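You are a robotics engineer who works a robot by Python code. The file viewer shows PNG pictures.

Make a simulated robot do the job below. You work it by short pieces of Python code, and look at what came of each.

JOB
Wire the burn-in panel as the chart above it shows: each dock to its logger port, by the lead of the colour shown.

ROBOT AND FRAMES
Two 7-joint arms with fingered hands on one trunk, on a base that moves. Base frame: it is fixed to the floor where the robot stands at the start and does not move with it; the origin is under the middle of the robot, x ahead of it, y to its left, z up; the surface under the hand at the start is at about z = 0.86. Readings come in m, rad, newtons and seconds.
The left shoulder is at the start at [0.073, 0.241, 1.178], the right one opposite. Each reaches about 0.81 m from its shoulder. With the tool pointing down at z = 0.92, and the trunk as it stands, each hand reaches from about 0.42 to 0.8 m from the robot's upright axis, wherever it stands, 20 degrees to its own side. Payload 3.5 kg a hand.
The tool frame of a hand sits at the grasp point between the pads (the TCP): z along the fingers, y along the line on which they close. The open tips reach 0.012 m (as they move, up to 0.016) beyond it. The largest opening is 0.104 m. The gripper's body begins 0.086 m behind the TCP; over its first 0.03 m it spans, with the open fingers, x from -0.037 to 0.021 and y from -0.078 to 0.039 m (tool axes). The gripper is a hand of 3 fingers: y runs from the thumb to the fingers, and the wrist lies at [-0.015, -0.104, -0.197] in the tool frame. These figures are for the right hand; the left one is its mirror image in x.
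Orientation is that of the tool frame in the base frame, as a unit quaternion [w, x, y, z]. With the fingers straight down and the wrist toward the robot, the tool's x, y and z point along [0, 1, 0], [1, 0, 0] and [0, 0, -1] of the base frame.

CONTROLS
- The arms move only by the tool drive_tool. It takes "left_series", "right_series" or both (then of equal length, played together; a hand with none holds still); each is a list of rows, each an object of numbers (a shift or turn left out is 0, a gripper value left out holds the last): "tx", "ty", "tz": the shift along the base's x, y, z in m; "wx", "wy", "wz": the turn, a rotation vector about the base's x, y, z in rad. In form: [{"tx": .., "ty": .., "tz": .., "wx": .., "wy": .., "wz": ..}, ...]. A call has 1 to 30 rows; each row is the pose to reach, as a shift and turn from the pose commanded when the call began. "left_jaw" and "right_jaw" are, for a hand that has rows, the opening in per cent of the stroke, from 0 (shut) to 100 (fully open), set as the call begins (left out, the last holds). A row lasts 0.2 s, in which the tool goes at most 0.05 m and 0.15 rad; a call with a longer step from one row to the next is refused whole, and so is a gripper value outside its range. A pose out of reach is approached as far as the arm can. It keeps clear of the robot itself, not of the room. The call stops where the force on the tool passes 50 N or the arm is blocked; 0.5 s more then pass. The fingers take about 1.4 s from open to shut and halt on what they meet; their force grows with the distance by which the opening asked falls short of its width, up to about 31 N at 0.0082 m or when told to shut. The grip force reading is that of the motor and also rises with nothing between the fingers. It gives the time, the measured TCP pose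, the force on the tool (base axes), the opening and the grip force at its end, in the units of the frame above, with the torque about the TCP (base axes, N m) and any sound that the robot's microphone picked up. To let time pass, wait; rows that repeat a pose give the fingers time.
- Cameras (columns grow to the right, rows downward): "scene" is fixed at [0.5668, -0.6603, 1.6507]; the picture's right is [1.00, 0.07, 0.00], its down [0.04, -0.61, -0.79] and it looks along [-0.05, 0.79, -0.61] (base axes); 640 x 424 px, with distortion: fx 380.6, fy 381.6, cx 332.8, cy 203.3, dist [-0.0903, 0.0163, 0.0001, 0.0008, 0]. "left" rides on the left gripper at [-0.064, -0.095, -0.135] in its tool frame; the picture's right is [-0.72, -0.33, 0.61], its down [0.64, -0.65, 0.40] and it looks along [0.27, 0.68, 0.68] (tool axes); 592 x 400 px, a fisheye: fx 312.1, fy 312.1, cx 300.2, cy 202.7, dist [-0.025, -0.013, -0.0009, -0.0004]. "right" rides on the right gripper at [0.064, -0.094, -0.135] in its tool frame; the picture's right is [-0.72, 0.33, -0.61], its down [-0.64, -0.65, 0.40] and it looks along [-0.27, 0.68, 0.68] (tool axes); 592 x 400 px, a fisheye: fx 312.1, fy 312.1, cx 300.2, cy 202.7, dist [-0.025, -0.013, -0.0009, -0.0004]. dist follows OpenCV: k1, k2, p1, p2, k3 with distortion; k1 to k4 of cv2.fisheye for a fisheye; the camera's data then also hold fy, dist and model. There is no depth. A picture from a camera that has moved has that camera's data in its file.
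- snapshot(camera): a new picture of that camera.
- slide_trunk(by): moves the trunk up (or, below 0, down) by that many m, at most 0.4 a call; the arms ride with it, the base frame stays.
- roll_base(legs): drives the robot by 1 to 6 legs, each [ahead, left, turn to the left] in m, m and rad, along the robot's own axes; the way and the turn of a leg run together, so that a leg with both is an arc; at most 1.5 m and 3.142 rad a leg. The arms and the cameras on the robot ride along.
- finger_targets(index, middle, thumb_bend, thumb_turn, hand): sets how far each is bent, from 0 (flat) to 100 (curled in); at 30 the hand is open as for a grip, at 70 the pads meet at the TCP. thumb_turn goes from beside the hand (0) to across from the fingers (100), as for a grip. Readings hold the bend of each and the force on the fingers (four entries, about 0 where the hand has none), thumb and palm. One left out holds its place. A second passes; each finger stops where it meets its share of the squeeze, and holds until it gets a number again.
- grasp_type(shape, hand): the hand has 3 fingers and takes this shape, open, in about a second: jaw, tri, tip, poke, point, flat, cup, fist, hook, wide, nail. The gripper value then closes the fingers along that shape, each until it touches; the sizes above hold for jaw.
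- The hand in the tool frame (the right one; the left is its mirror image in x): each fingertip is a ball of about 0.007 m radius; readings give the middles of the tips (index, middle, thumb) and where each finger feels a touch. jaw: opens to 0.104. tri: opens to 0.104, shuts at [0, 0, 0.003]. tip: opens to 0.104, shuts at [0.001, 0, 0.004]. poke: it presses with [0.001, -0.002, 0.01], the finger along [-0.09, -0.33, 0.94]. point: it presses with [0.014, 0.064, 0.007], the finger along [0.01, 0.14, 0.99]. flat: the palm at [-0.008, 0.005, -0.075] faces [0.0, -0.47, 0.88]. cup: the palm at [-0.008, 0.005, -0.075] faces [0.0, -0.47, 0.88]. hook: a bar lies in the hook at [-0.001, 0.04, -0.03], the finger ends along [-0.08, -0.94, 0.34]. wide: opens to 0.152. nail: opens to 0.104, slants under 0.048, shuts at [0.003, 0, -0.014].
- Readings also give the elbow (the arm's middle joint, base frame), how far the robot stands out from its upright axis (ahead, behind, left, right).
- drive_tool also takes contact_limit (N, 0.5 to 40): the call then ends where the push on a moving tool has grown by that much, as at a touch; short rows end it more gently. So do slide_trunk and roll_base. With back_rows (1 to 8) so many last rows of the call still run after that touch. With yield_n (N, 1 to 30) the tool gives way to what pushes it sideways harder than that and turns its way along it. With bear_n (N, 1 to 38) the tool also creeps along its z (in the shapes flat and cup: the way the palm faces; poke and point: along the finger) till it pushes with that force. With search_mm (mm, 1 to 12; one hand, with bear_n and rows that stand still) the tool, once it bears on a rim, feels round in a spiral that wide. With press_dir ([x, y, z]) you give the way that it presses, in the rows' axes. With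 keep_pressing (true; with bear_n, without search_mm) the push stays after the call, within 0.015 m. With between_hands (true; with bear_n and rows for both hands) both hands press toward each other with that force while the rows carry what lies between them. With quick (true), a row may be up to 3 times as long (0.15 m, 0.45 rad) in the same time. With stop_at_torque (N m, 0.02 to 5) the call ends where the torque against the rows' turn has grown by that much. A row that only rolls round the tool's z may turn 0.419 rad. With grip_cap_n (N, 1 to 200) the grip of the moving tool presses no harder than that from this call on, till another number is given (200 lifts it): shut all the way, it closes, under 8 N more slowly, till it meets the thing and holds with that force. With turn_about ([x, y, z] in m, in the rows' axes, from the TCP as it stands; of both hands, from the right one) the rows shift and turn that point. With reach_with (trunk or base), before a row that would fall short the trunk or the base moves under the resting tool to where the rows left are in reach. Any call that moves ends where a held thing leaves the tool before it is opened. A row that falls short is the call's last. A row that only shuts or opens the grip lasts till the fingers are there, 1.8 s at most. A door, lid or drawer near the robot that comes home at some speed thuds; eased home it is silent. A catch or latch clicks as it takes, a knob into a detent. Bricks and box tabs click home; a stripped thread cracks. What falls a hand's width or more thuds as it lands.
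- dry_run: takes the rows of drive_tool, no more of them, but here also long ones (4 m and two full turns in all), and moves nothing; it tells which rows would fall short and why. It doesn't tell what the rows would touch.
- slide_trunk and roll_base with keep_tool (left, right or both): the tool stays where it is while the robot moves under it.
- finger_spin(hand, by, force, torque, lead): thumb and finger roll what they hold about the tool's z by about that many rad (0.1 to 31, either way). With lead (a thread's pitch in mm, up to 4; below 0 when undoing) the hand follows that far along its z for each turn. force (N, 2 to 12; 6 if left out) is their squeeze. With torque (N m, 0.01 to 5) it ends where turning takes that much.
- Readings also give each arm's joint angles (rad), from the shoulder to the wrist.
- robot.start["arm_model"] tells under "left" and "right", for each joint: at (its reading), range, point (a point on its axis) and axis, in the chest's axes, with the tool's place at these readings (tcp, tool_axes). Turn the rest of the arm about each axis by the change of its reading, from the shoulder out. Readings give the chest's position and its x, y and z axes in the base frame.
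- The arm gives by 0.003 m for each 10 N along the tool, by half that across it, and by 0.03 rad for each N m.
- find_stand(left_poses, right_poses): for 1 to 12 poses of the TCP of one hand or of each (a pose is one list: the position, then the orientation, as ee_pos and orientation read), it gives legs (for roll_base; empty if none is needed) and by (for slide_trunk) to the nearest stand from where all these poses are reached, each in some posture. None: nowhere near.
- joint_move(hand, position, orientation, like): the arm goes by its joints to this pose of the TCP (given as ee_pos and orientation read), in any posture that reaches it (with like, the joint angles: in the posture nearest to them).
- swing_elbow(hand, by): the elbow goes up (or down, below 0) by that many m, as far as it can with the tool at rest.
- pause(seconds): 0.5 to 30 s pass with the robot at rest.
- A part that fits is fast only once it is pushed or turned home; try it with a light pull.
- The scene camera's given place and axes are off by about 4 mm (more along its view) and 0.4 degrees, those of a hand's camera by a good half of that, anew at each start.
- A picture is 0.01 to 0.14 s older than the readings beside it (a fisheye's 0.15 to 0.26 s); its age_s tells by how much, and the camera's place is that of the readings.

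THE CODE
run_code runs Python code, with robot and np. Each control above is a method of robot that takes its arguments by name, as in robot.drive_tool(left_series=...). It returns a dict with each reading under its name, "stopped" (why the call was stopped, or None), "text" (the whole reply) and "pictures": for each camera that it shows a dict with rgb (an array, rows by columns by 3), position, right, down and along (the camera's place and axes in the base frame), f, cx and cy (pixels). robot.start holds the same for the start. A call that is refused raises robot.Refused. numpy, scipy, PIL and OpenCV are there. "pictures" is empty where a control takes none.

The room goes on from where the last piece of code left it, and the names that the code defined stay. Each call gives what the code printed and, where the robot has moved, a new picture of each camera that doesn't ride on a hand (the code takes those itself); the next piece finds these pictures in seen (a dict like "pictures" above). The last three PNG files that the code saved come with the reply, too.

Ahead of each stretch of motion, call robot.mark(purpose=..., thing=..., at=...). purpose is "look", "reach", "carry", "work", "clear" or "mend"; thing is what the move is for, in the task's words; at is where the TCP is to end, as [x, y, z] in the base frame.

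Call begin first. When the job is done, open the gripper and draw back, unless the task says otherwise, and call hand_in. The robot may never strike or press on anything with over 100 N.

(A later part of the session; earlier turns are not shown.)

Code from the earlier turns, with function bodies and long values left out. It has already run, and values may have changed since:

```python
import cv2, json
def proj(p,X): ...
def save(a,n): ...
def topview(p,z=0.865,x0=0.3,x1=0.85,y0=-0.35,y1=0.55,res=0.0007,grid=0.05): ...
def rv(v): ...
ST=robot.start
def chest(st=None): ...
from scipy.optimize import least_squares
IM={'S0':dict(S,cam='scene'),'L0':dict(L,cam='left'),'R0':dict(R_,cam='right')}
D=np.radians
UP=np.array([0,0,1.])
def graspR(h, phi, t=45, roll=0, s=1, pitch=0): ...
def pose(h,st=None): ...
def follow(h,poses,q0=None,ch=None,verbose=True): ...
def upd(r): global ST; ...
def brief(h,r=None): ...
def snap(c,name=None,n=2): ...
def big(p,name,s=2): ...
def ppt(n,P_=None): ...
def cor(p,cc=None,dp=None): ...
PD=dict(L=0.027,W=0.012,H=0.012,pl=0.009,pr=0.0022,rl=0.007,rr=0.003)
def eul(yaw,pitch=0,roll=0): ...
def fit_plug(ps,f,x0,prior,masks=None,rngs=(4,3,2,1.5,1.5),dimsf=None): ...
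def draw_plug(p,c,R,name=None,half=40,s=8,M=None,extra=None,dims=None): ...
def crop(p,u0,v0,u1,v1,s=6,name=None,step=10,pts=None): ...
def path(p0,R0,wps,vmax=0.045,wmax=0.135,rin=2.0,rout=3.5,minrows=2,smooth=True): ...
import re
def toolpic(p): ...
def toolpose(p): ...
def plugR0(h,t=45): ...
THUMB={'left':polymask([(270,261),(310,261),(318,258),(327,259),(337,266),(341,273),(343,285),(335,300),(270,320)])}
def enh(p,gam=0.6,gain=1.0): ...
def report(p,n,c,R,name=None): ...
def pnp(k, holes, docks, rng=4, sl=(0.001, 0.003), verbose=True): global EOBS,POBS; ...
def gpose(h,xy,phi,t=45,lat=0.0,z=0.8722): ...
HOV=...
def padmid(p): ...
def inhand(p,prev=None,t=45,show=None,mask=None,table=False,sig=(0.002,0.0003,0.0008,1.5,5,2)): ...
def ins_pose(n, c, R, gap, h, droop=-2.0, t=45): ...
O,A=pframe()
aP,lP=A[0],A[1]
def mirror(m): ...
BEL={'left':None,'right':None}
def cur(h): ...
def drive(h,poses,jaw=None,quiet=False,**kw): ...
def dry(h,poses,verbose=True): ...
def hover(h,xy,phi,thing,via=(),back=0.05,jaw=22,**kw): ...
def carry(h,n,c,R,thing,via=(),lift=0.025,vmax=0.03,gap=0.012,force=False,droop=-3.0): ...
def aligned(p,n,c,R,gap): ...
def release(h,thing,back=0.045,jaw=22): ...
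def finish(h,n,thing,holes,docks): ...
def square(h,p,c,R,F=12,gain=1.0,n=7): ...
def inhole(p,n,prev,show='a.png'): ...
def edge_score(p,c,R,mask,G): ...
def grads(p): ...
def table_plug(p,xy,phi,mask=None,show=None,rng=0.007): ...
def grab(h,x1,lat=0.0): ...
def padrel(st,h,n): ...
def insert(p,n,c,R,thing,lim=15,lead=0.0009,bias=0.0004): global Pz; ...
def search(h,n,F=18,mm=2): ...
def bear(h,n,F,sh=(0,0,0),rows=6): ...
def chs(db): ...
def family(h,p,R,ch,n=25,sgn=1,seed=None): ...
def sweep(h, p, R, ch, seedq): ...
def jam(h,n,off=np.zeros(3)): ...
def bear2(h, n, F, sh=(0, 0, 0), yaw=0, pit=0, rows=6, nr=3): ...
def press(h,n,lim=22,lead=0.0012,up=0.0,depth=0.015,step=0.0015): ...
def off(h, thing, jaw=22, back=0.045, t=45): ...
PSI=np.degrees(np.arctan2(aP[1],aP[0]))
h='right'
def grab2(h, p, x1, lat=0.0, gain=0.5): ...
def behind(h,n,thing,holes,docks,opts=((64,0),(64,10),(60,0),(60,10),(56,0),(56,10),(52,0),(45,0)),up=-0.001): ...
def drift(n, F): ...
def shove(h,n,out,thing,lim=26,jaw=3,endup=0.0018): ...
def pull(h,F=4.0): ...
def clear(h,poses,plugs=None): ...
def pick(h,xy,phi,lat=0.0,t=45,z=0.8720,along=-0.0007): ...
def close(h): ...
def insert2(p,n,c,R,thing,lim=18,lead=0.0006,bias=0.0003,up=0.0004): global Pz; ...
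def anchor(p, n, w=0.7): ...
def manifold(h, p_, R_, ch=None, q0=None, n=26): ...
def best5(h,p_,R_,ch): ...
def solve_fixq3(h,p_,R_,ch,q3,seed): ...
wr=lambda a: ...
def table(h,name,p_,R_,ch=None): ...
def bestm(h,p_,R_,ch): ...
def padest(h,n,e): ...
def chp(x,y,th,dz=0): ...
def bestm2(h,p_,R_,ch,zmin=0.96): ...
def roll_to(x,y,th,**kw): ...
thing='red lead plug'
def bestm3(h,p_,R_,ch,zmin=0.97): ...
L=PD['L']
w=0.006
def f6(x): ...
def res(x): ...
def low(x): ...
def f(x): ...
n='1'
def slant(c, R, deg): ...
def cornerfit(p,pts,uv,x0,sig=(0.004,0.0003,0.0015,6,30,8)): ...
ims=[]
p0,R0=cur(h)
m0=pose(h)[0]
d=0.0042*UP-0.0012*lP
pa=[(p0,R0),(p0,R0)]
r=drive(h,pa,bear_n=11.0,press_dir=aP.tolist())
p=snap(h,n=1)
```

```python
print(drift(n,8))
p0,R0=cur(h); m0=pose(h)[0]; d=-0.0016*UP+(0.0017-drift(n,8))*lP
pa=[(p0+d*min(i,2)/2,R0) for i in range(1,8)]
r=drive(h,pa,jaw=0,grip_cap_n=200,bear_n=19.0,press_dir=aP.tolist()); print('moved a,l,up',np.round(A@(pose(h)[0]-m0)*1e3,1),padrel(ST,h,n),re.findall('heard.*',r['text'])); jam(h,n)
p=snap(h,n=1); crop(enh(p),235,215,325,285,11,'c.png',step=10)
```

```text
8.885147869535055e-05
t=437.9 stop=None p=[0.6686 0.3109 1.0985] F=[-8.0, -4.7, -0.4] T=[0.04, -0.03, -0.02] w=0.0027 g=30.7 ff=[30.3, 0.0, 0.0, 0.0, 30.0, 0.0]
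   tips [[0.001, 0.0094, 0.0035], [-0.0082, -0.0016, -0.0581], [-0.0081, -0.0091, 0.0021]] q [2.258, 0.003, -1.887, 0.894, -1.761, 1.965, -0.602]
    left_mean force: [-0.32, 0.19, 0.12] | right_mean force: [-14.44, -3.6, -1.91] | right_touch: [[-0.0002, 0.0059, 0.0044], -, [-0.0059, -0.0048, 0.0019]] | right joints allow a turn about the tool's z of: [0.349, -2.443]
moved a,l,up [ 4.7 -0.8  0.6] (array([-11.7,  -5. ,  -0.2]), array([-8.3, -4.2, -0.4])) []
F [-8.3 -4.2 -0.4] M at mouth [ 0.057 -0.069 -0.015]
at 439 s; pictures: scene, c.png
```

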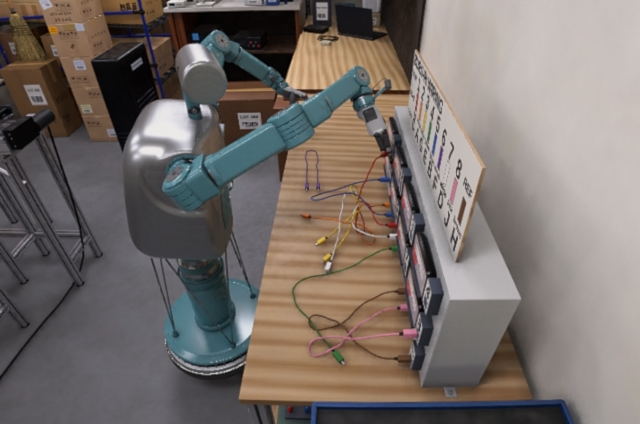

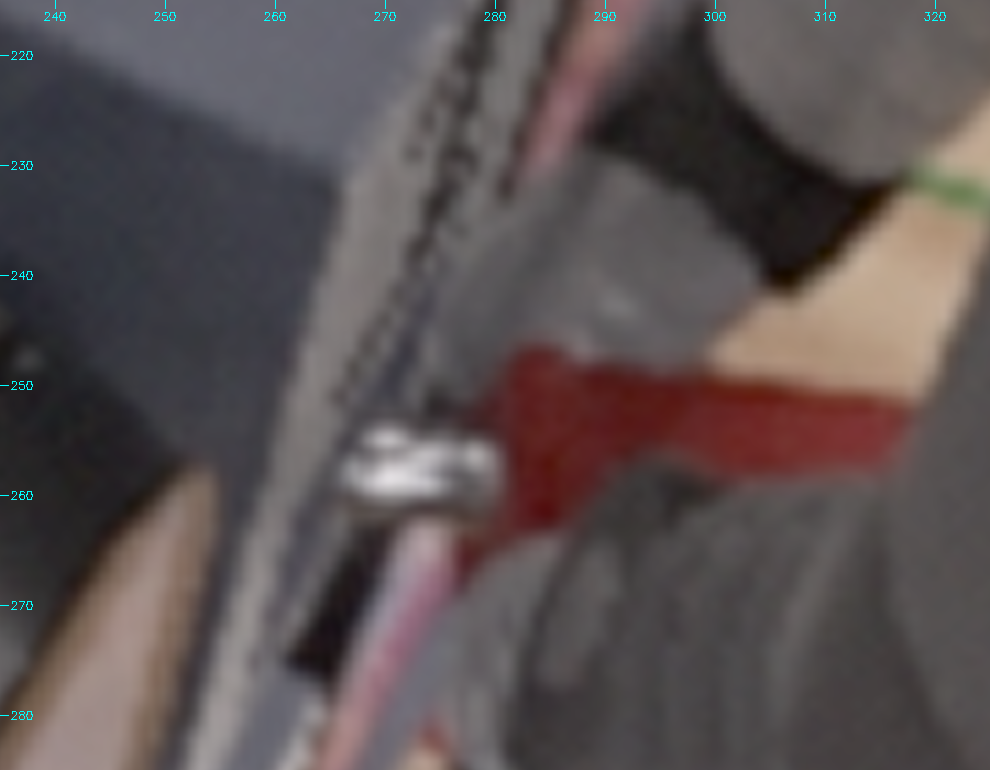

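```python
BEL[h]=None; p0,R0=cur(h); robot.mark(purpose='mend',thing=thing,at=(p0-0.03*aP).tolist())
pa=[(p0-0.004*aP+0.001*lP,R0),(p0-0.009*aP+0.002*lP,R0),(p0-0.016*aP+0.003*lP-0.002*UP,R0),(p0-0.024*aP+0.003*lP-0.006*UP,R0),(p0-0.03*aP+0.003*lP-0.012*UP,R0)]
r=drive(h,pa,jaw=0,grip_cap_n=17)
p=snap(h,n=1); crop(enh(p),225,205,325,285,10,'c.png',step=10); big(p,'a.png')
```

```text
t=441.3 stop=None p=[0.6424 0.3146 1.0852] F=[-0.5, -1.1, -0.3] T=[0.0, -0.02, 0.04] w=0.0041 g=16.8 ff=[18.3, 0.0, 0.1, 0.0, 18.2, 0.0]
   tips [[0.0018, 0.01, 0.0047], [-0.0078, -0.0016, -0.0584], [0.0075, -0.01, 0.003]] q [2.334, 0.042, -1.984, 1.108, -1.604, 1.925, -0.435]
    right_touch: [[0.0032, 0.0062, 0.0048], -, [0.0063, -0.0057, 0.0025]] | right joints allow a turn about the tool's z of: [0.698, -2.443]
at 443 s; pictures: scene, c.png, a.png
```

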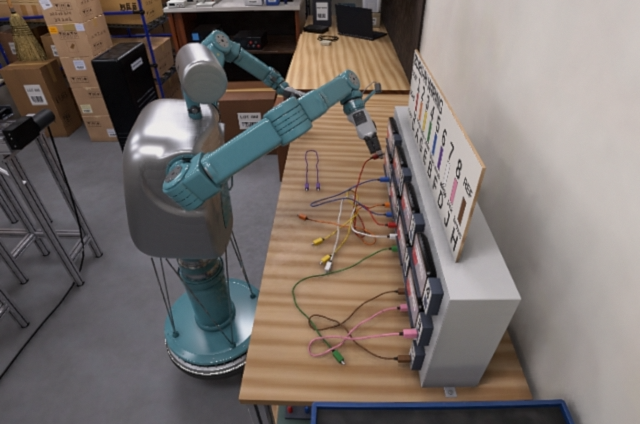

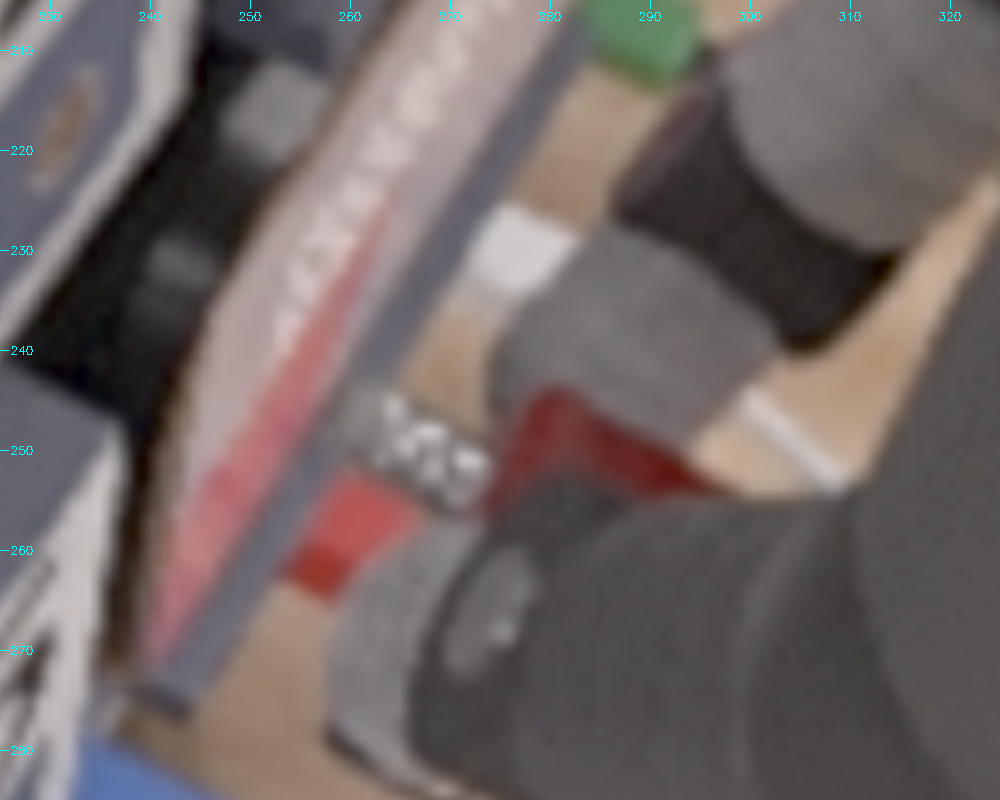

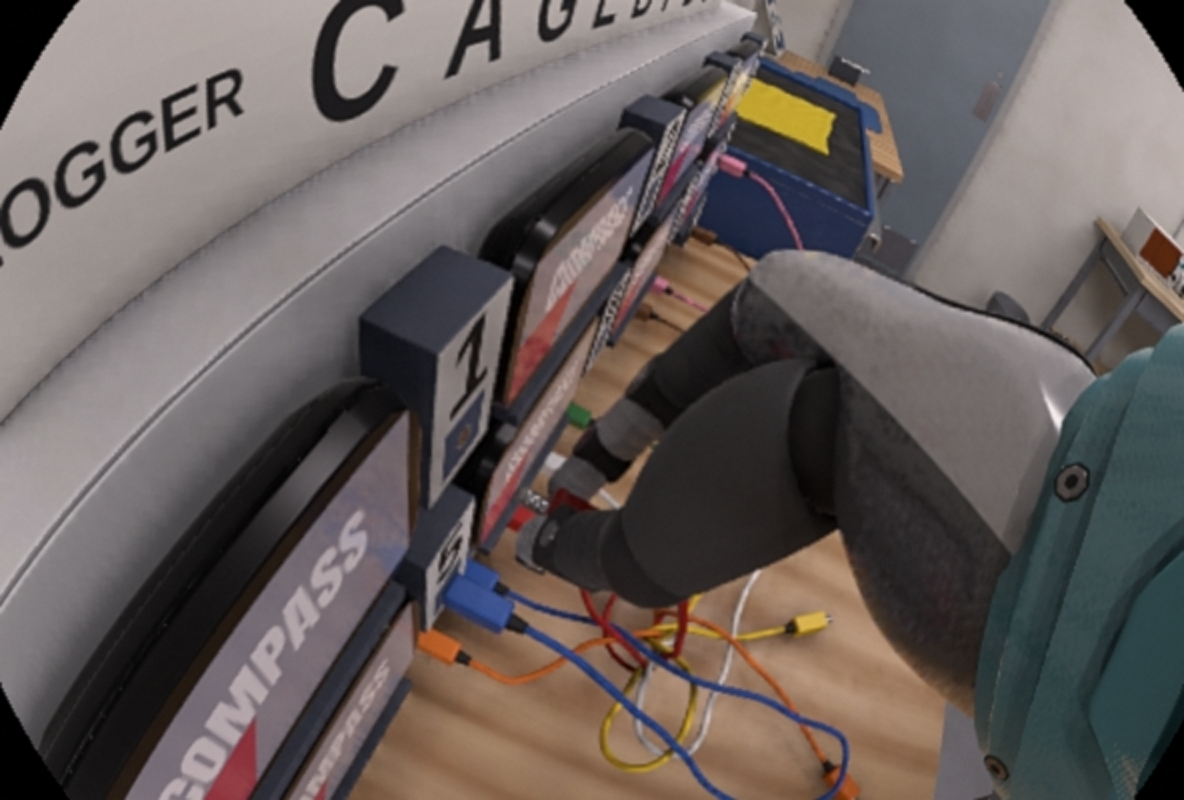

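```python
p0,R0=cur(h); T_=np.array([0.487,0.425,0.880])
pa=path(p0,R0,[(np.array([0.585,0.335,1.04]),graspR(h,35,28)),(np.array([0.525,0.385,0.96]),graspR(h,90,28)),(T_+[0.003,-0.004,0.025],graspR(h,116,28)),(T_,graspR(h,118,28))],vmax=0.022)
robot.mark(purpose='mend',thing=thing,at=T_.tolist())
r=drive(h,pa,jaw=0,grip_cap_n=10)
p=snap(h,n=1); big(p,'a.png')
```

```text
t=447.6 stop=None p=[0.4914 0.429  0.8788] F=[-0.3, -0.4, 0.2] T=[0.01, 0.02, -0.02] w=0.0051 g=10.2 ff=[11.2, 0.0, 0.0, 0.0, 11.2, 0.0]
   tips [[0.0033, 0.0078, 0.0035], [-0.0078, -0.0016, -0.0584], [0.0001, -0.0128, 0.0029]] q [2.058, 0.511, -2.08, 2.009, -2.33, 0.611, -1.22]
    right_touch: [[0.0023, 0.005, 0.0041], -, [0.0011, -0.0081, 0.0037]] | right joints allow a turn about the tool's z of: [6.283, -2.443]
at 449 s; pictures: scene, a.png
```

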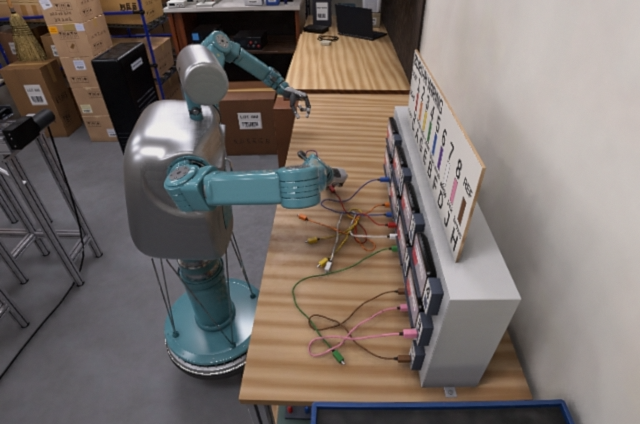

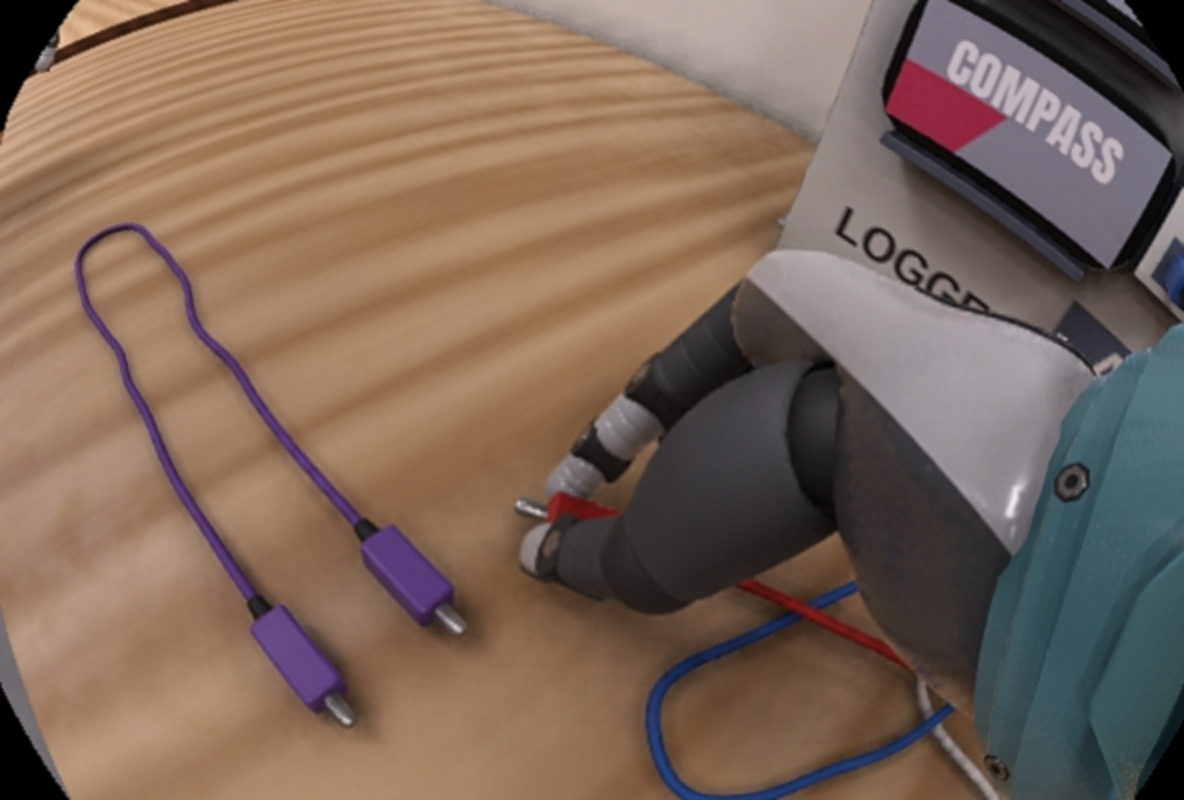

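```python
p0,R0=cur(h)
drive(h,[(p0-UP*0.002*i,R0) for i in range(1,5)],contact_limit=2.0)
p0,R0=cur(h); Rn=graspR(h,120,45); ctr=p0-0.008*np.array([np.cos(D(118)),np.sin(D(118)),0]); ctr[2]=0.872
tgt=ctr-0.035*Rn[:,2]
pa=[(p0,R0),(p0+[0,0,0.001],R0)]+path(p0+[0,0,0.001],R0,[(p0-0.012*R0[:,2],R0),(tgt,Rn)],vmax=0.012,wmax=0.1,rin=1,rout=2)
drive(h,pa,jaw=22); p=snap(h); big(p,'a.png'); crop(p,190,220,320,320,9,'b.png')
s=snap('scene'); save(topview(cor(s),x0=0.33,x1=0.75,y0=-0.05,y1=0.55,res=0.0005),'c.png')
```

```text
t=451.3 stop=stopped in row 4 (right hand): the force on the tool changed by as much as was asked; the commanded pose now lies on the row's line, as far along as the tool got p=[0.4906 0.428  0.8737] F=[-0.5, -0.2, 0.5] T=[-0.04, 0.01, -0.01] w=0.0063 g=9.6 ff=[11.3, 0.0, 0.0, 0.1, 11.8, 0.0]
   tips [[0.0016, 0.0103, 0.0035], [-0.0078, -0.0016, -0.0584], [0.0004, -0.0132, 0.0033]] q [2.04, 0.513, -2.077, 2.007, -2.349, 0.616, -1.215]
    right_touch: [[0.0012, 0.0055, 0.0035], -, [0.0006, -0.0083, 0.004]] | right joints allow a turn about the tool's z of: [6.283, -2.443] | stopped in row 4 (right hand): the force on the tool changed by as much as was asked; the commanded pose now lies on the row's line, as far along as the tool got
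t=454.8 stop=None p=[0.5064 0.3988 0.8952] F=[-0.3, 0.9, -1.1] T=[0.0, -0.01, 0.01] w=0.0257 g=0.0 ff=[0.0, 0.0, 0.0, 0.0, 0.0, 0.1]
   tips [[0.0006, 0.0189, 0.003], [-0.0094, -0.0044, -0.0467], [-0.0002, -0.0203, 0.0033]] q [2.016, 0.723, -2.112, 1.969, -2.244, 0.237, -1.344]
    right joints allow a turn about the tool's z of: [6.283, -2.793]
at 455 s; pictures: scene, a.png, b.png, c.png
```

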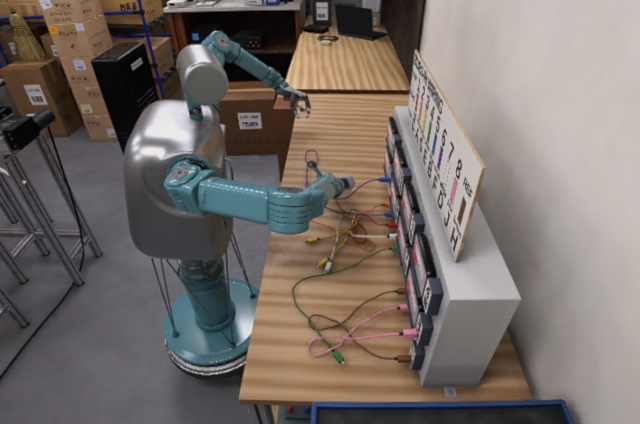

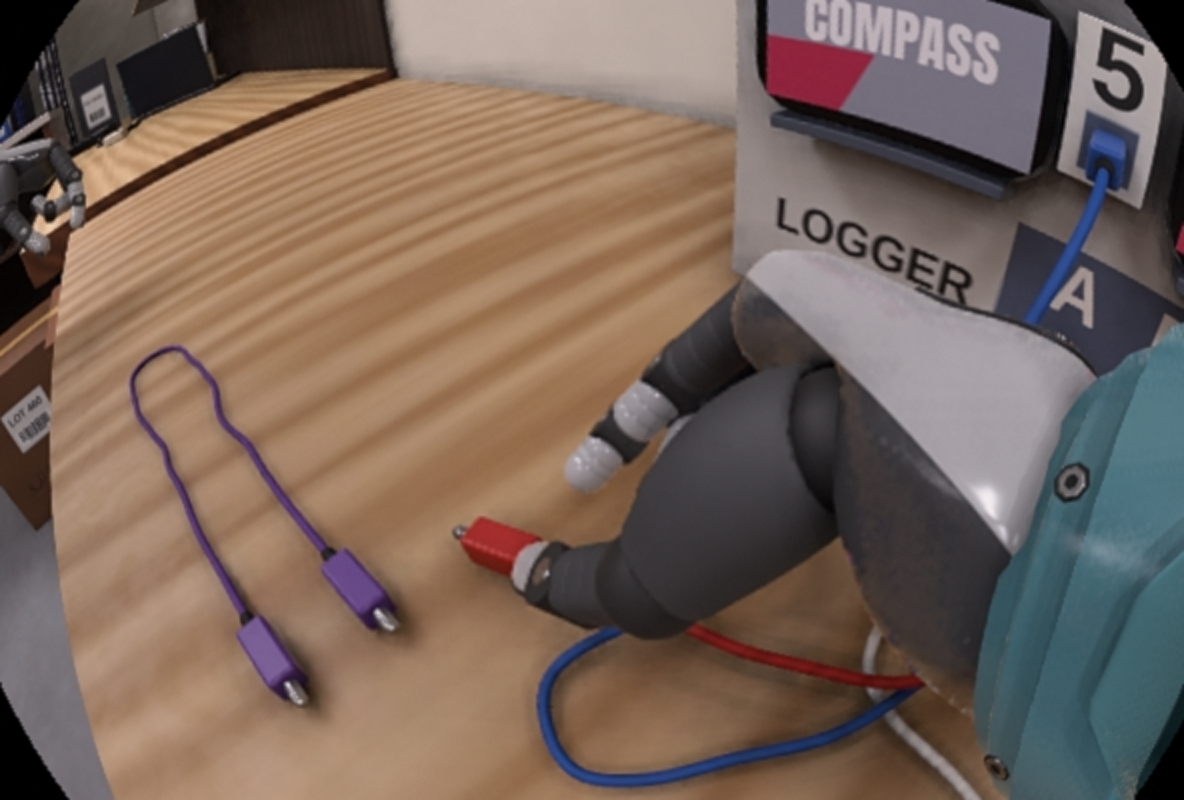

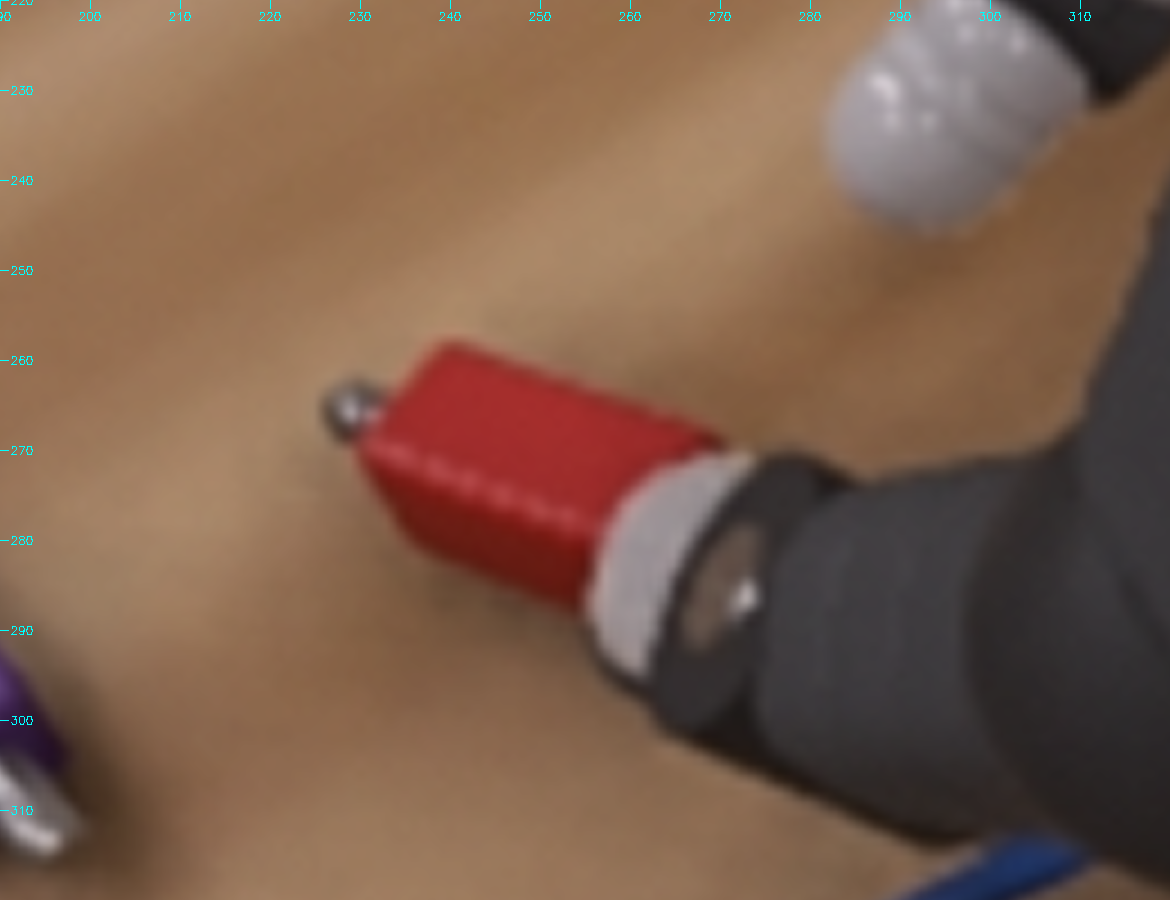

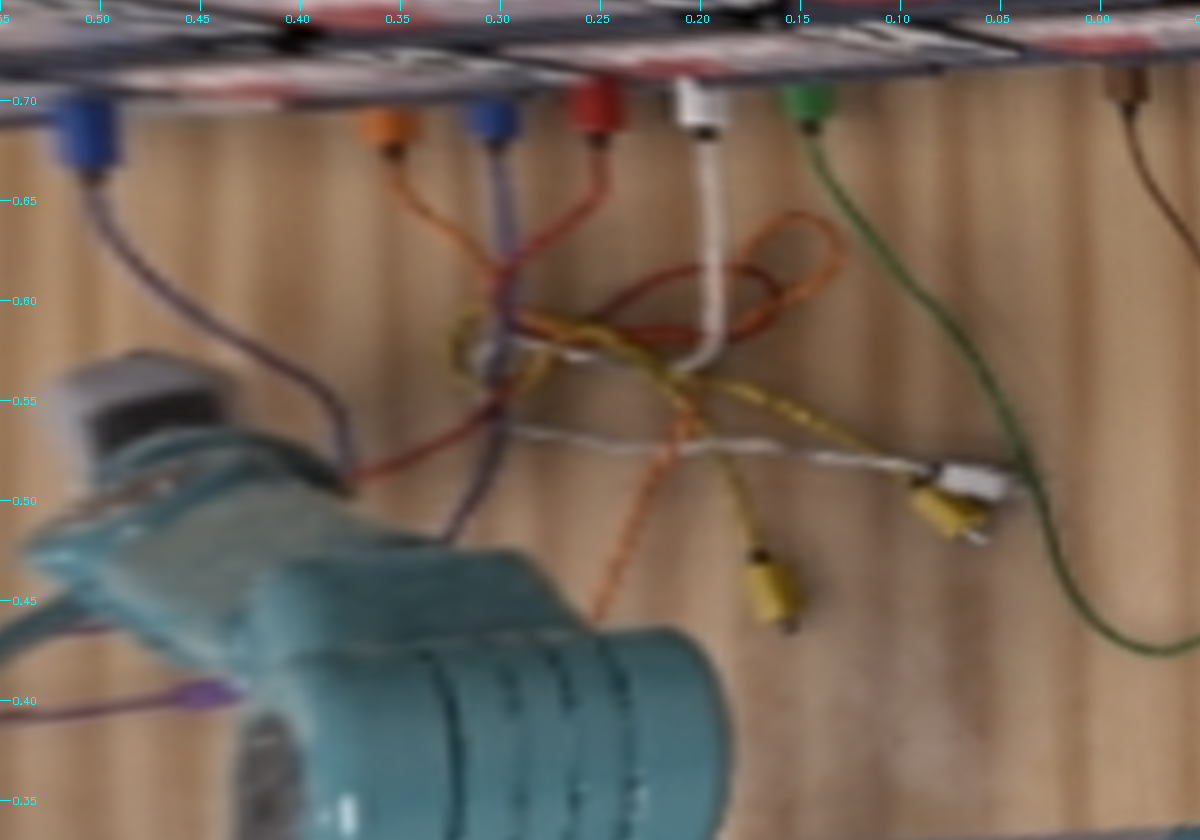

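```python
def free_plug(p,x0,uvs=None,show='a.png',wt=0.0007):
    pc=cor(p); h=p['cam']; x0=np.array(x0,float)
    if uvs:
        pts=np.array([k for k,_ in uvs]); uv=np.array([u for _,u in uvs])
        s_=least_squares(lambda x:np.r_[(np.array([proj(pc,x[:3]+eul(*x[3:6])@q) for q in pts])-uv).ravel()/0.7,(min(low(x))-0.861)/wt,x[5]/0.1],x0,x_scale=[.001]*3+[.02]*3); x0=s_.x; print(x0[:3].round(4),np.degrees(x0[3:]).round(1),s_.fun.round(1))
    x,sd,rms,Ms=fit_plug([pc],f6,x0,lambda x:np.r_[(x-x0)/np.array([.005,.005,.005,.15,.15,.1]),(min(low(x))-0.861)/wt],masks=[HOV[h]],rngs=(2.5,2,1.5,1.5))
    cW,RW=f6(x); print('front',x[:3].round(4),'yaw,pitch,roll',np.degrees(x[3:]).round(1),np.degrees(sd[3:]).round(1),'rms %.2f'%rms,'centre',(cW-RW[:,0]*PD['L']/2).round(4))
    draw_plug(pc,cW,RW,show,half=35,s=8,M=Ms[0]); return x
xw=free_plug(p,[0.487,0.435,0.867,D(112),D(12),0],[((0,-w,w),(240,257.6)),((0,w,w),(229.8,269.2)),((0,w,-w),(235.5,280)),((-L,-w,w),(269.5,268.5))])
tp,tR=toolpose(cor(p)); print('vision-cmd',tp-cur(h)[0],'cmd-read',cur(h)[0]-pose(h)[0])
for t_ in (45,52,60):
    Rr=graspR(h,PSI,t_); P_=ppt('1')-0.015*aP
    print(t_,bestm3(h,P_,Rr,chest()),'| +0.07',bestm3(h,P_,Rr,chp(0,0.289,15,0.07)))
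```

```text
[0.4884 0.4349 0.8668] [107.   10.9   0. ] [ 0.2 -0.8 -0.9  0.   0.4  0.5  0.3  0.1 -0.2  0. ]
front [0.4882 0.4346 0.8667] yaw,pitch,roll [107.1  13.9  -0.9] [1.6 2.7 1. ] rms 0.43 centre [0.492  0.4223 0.8699]
vision-cmd [ 0.0007  0.0004 -0.0003] cmd-read [0.0003 0.0007 0.0015]
45 0.29 [ 2.47  0.02 -2.2   1.3  -1.61  1.72 -0.1 ] el [0.39 0.16 1.28] | +0.07 0.31 [ 2.34  0.03 -2.2   1.38 -1.7   1.7   0.05] el [0.41 0.16 1.31]
52 0.29 [ 2.47  0.03 -2.2   1.4  -1.7   1.72  0.05] el [0.39 0.16 1.28] | +0.07 0.29 [ 2.32  0.04 -2.2   1.46 -1.8   1.72  0.19] el [0.41 0.16 1.31]
60 0.26 [ 2.45  0.03 -2.2   1.48 -1.82  1.75  0.21] el [0.39 0.16 1.27] | +0.07 0.24 [ 2.29  0.04 -2.2   1.52 -1.93  1.77  0.34] el [0.42 0.16 1.3 ]
at 455 s; pictures: a.png
```

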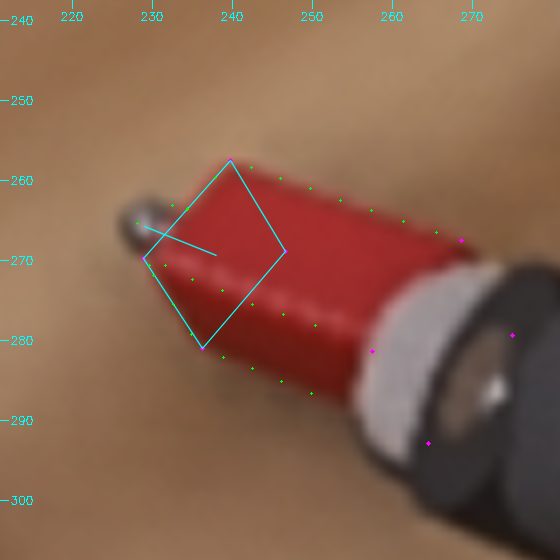

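```python
ph=107.0; a_=np.array([np.cos(D(ph)),np.sin(D(ph)),0]); xyp=xw[:2]-0.0146*a_[:2]-0.5*np.array([0.0007,0.0004])
for t_ in (45,48,51):
    G,Rg=gpose(h,xyp,ph,t_); p0,R0=cur(h)
    pa=path(p0,R0,[(G+[0,0,0.016]-0.008*Rg[:,2]*[1,1,0],Rg),(G,Rg)],vmax=0.005,wmax=0.04,rin=0,rout=0)
    q_,o=follow(h,pa); print(t_,'min |q6|',min(abs(k[0][5]) for k in o)); dry(h,pa)
```

```text
max err 0.0000 min margin 0.35 end q [ 1.1   0.67 -1.12  2.09 -2.51  0.94 -1.55] elbow [ 0.394 -0.027  0.949]
45 min |q6| 0.4841617936164744
every row is in reach
  max err 0.0000 min margin 0.36 end q [ 1.01  0.66 -1.03  2.09 -2.51  0.91 -1.61] elbow [ 0.382 -0.029  0.932]
48 min |q6| 0.4743758126169634
every row is in reach
  max err 0.0000 min margin 0.37 end q [ 0.92  0.64 -0.95  2.08 -2.49  0.88 -1.67] elbow [ 0.368 -0.029  0.915]
51 min |q6| 0.4588023864600288
every row is in reach
at 455 s; pictures: scene
```

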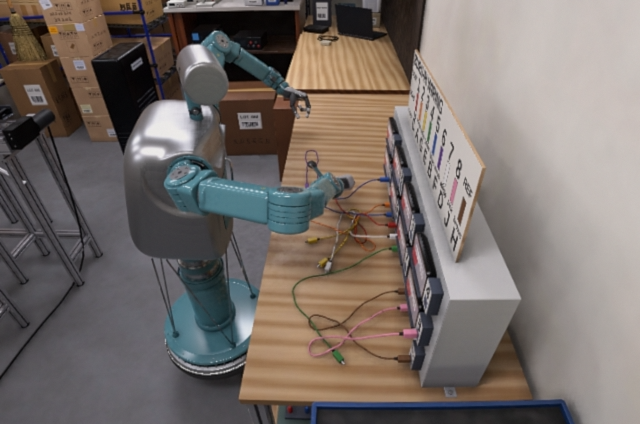

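```python
robot.mark(purpose='mend',thing=thing,at=[xyp[0],xyp[1],0.872])
dz=pick(h,xyp,ph,t=48,along=0.0)
p=snap(h); crop(p,225,205,325,305,8,'b.png')
if dz<0.002:
    ff=ST[h+'_finger forces']; up=0.0005 if ff[0]+ff[4]>1.2 else 0.0
    r=upd(robot.drive_tool(right_series=[dict(tz=up)]*4,right_jaw=0,grip_cap_n=20)); brief(h); BEL[h]=None
    p=snap(h); c,R,xh,_=inhand(p,np.r_[0.0148,0,-0.0005,0,D(14),0],show='a.png',sig=(0.003,0.0004,0.0012,3,4,3))
```

```text
t=458.0 stop=stopped in row 13 (right hand): the force on the tool changed by as much as was asked; the commanded pose now lies on the row's line, as far along as the tool got p=[0.4944 0.4178 0.8721] F=[-0.2, 0.9, 1.7] T=[-0.05, 0.04, 0.02] w=0.0227 g=0.1 ff=[0.0, 0.1, 0.0, 0.0, 1.7, 0.0]
   tips [[0.0006, 0.0189, 0.003], [-0.0094, -0.0044, -0.0467], [0.0, -0.0188, 0.0028]] q [1.62, 0.744, -1.758, 2.089, -2.71, 0.637, -0.981]
    right_touch: [-, -, [-0.0048, -0.0212, 0.0121]] | right joints allow a turn about the tool's z of: [6.283, -2.793] | stopped in row 13 (right hand): the force on the tool changed by as much as was asked; the commanded pose now lies on the row's line, as far along as the tool got
dz 0.0001 dxy [ 0.0007 -0.0008]
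t=460.0 stop=None p=[0.4944 0.4178 0.8721] F=[0.5, 0.6, -0.2] T=[0.02, -0.03, 0.03] w=0.0099 g=9.3 ff=[7.7, 0.0, 0.0, 0.0, 7.8, 0.0]
   tips [[0.0015, 0.0126, 0.0038], [-0.0085, -0.0032, -0.0571], [0.0005, -0.011, 0.0035]] q [1.618, 0.744, -1.758, 2.089, -2.712, 0.639, -0.981]
    left_mean force: [0.1, 0.13, 0.18] | right_mean force: [0.1, 0.24, 0.17] | right_touch: [[-0.0001, 0.0063, 0.0038], -, [-0.0002, -0.0073, 0.003]] | right joints allow a turn about the tool's z of: [6.283, -2.793]
in hand: mm [13.06 -0.06  0.05] deg [ 3.7 14.9  1.3] sd [0.29 0.35 0.37] [0.8 0.7 1.4] rms 0.73 n 25 tip(a,l,up) [24.6  1.1 -7.9]
at 460 s; pictures: scene, b.png, a.png
```

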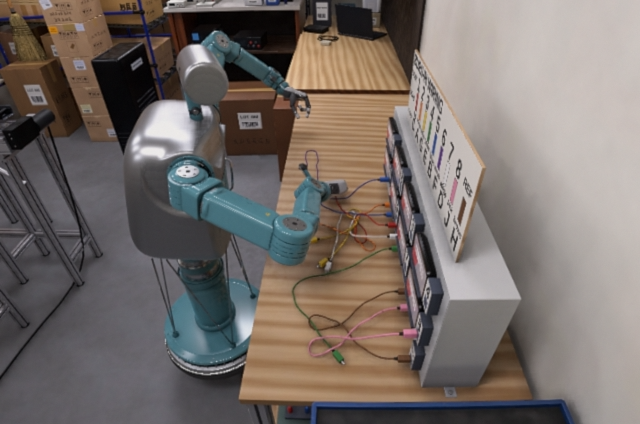

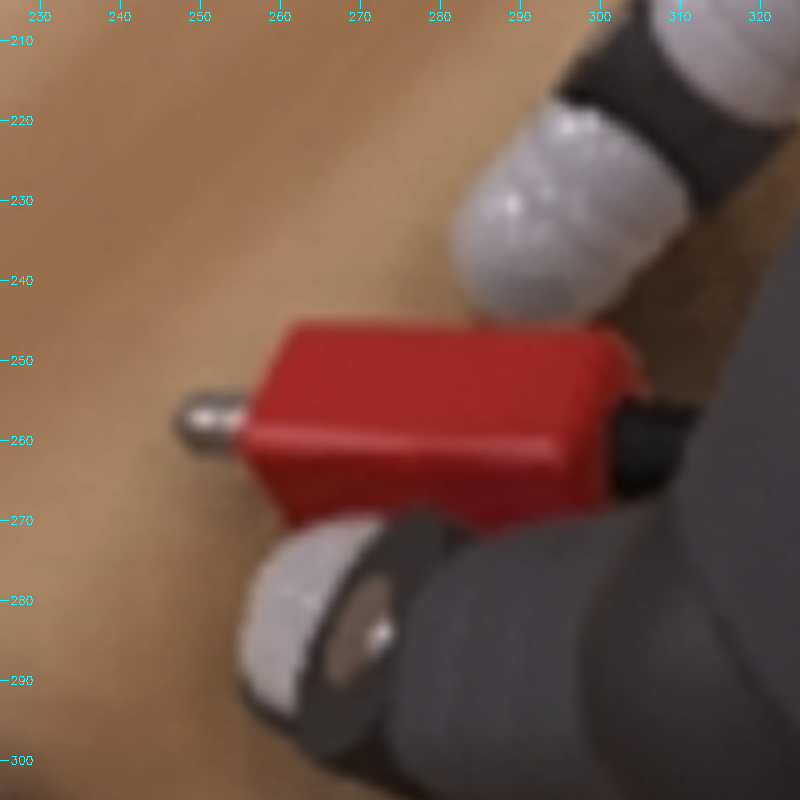

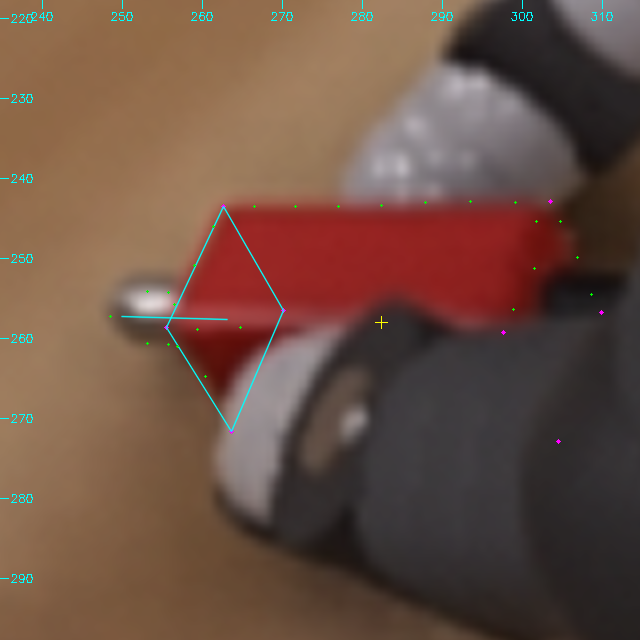

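```python
def inhand2(p,prev,show='a.png',prng=(-30,8)):
    # coarse search over the pitch in the pinch, then the edge fit
    h=p['cam']; q=toolpic(p); R0_=plugR0(h,45); mid=padmid(p); G_=grads(q); best=(-1,None)
    for dp in np.arange(prng[0],prng[1]+1,3):
        for dy in (-4,0,4):
            for da in (-0.001,0,0.001):
                x=np.array(prev,float)+[da,0,0,D(dy),D(dp),0]; R_=R0_@eul(*x[3:6]); s_=edge_score(q,mid+R_@x[:3],R_,THUMB[h],G_)-0.002*abs(dy)
                if s_>best[0]: best=(s_,x)
    x=best[1].copy(); print('coarse %.2f'%best[0],np.degrees(x[3:]).round(0))
    return inhand(p,x,show=show,sig=(0.001,0.0003,0.0006,2,4,2))
n='1'; p0,R0=cur(h)
via=[(np.array([0.497,0.412,0.92]),graspR(h,100,52)),(np.array([0.535,0.37,1.00]),graspR(h,62,54)),(np.array([0.585,0.325,1.08]),graspR(h,18,54))]
Pi,Ri=ins_pose(n,c,R,0.011,h,droop=-7)
pa=path(p0,R0,via+[(Pi-0.02*aP+[0,0,0.003],Ri),(Pi,Ri)],vmax=0.025)+[(Pi,Ri)]; print(len(pa),Pi,np.degrees(np.arccos(-Ri[2,2])))
r=dry(h,pa+[ins_pose(n,c,R,-0.014,h,droop=-7)]); print(clear(h,pa))
if 'every row' in r['text']:
    robot.mark(purpose='carry',thing=thing,at=Pi.tolist()); drive(h,pa,jaw=0,grip_cap_n=21)
    p=snap(h); pnp(p['name'],['1','2'],['1','2'],rng=5,sl=(0.002,0.005)); anchor(p,n,0.55)
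    c,R,xi,_=inhand2(p,xh); report(p,n,c,R,'b.png')
```

```text
21 [0.6418 0.3143 1.0979] 53.005532727165054
every row is in reach
(0.0196, 19, 12, 'panel')
t=464.6 stop=None p=[0.6405 0.3158 1.0976] F=[-0.2, -1.0, -0.6] T=[0.0, -0.04, 0.02] w=0.0101 g=20.9 ff=[17.9, 0.0, 0.1, 0.0, 17.7, 0.1]
   tips [[0.0015, 0.0126, 0.0038], [-0.0088, -0.0017, -0.0589], [0.0044, -0.0099, 0.0023]] q [2.389, 0.054, -2.046, 1.426, -1.791, 1.918, 0.106]
    right_touch: [[0.0005, 0.0076, 0.0029], -, [0.0026, -0.0051, 0.0036]] | right joints allow a turn about the tool's z of: [3.316, -2.967]
pnp R189 holes [('1', [-0.0, 0.2]), ('2', [0.1, 0.2])] edges 40 rms 0.48 slack [ 0.4 -0.7  0.7 -1.1 -1.9  0.6]
anchor [ 0.  -0.2] [-0.    0.06]
coarse 0.72 [  4. -12.   1.]
in hand: mm [13.36  0.   -0.64] deg [ 0.7 -8.9  4.1] sd [0.12 0.24 0.29] [1.  1.4 1.3] rms 0.95 n 25 tip(a,l,up) [26.5 -1.   2.3]
tip - socket (a,l,up) mm [-12.26  -1.05   8.55] yaw,elev deg [-2.5 16.7] | vision tool - reading mm [-0.3 -0.6 -0.5]
at 467 s; pictures: scene, a.png, b.png
```

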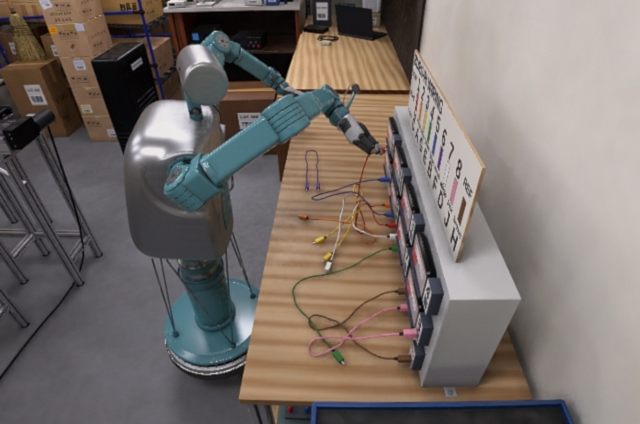

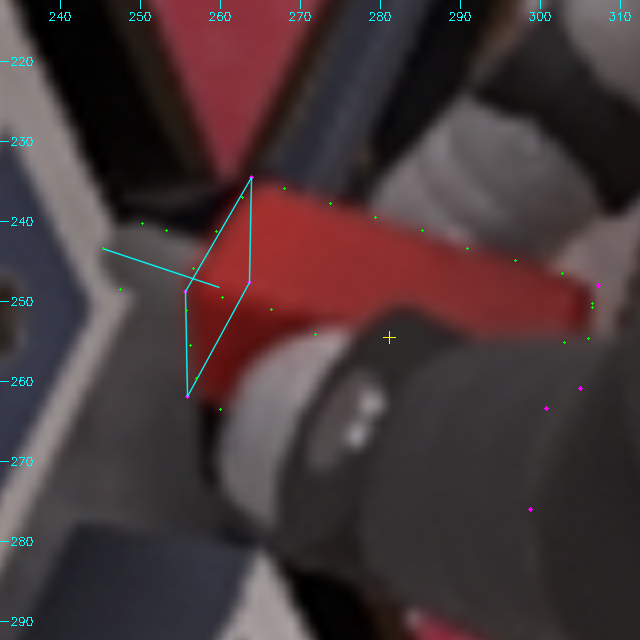

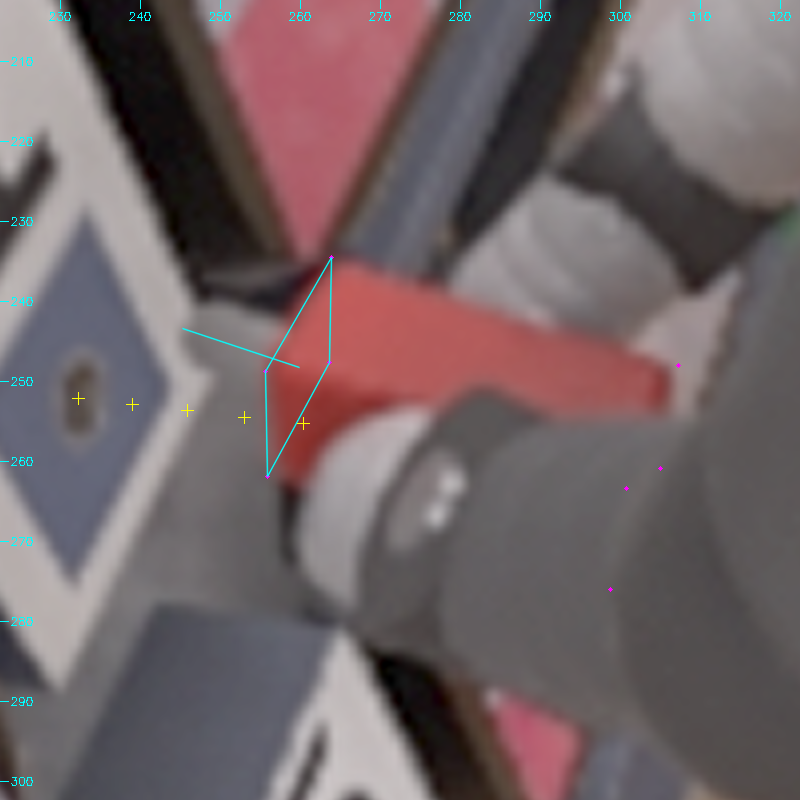

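```python
r=upd(robot.pause(seconds=0.5)); print(ST['t'],ST['right_finger forces'],ST['right_fingertips'][0],ST['right_fingertips'][2],ST['right_mean force'])
p=snap(h,n=2); pnp(p['name'],['1','2'],['1','2'],rng=5,sl=(0.002,0.005)); anchor(p,n,0.55)
c,R,xi,_=inhand2(p,xi,prng=(-9,6)); e,a,tp,tR=report(p,n,c,R,'b.png'); print(cur(h)[0]-pose(h)[0])
```

```text
470.0 [19.8, 0.0, 0.0, 0.0, 19.6, 0.0] [0.001, 0.0123, 0.0031] [0.0001, -0.0103, 0.002] [-0.18, 0.05, -0.55]
pnp R190 holes [('1', [-0.1, 0.5]), ('2', [0.1, 0.2])] edges 40 rms 0.51 slack [ 0.5 -0.7  0.6 -1.2 -2.1  0.7]
anchor [ 0.1 -0.5] [-0.03  0.18]
coarse 0.70 [  1. -12.   4.]
in hand: mm [14.15  0.1  -1.04] deg [  1.  -13.4   2.6] sd [0.11 0.24 0.32] [1.  1.5 1.3] rms 0.88 n 23 tip(a,l,up) [25.8 -0.4  2.9]
tip - socket (a,l,up) mm [-13.11  -0.31   8.96] yaw,elev deg [-2.1 20.9] | vision tool - reading mm [-0.3 -0.4 -0.5]
[ 0.0013 -0.0014  0.0004]
at 472 s; pictures: scene, a.png, b.png
```

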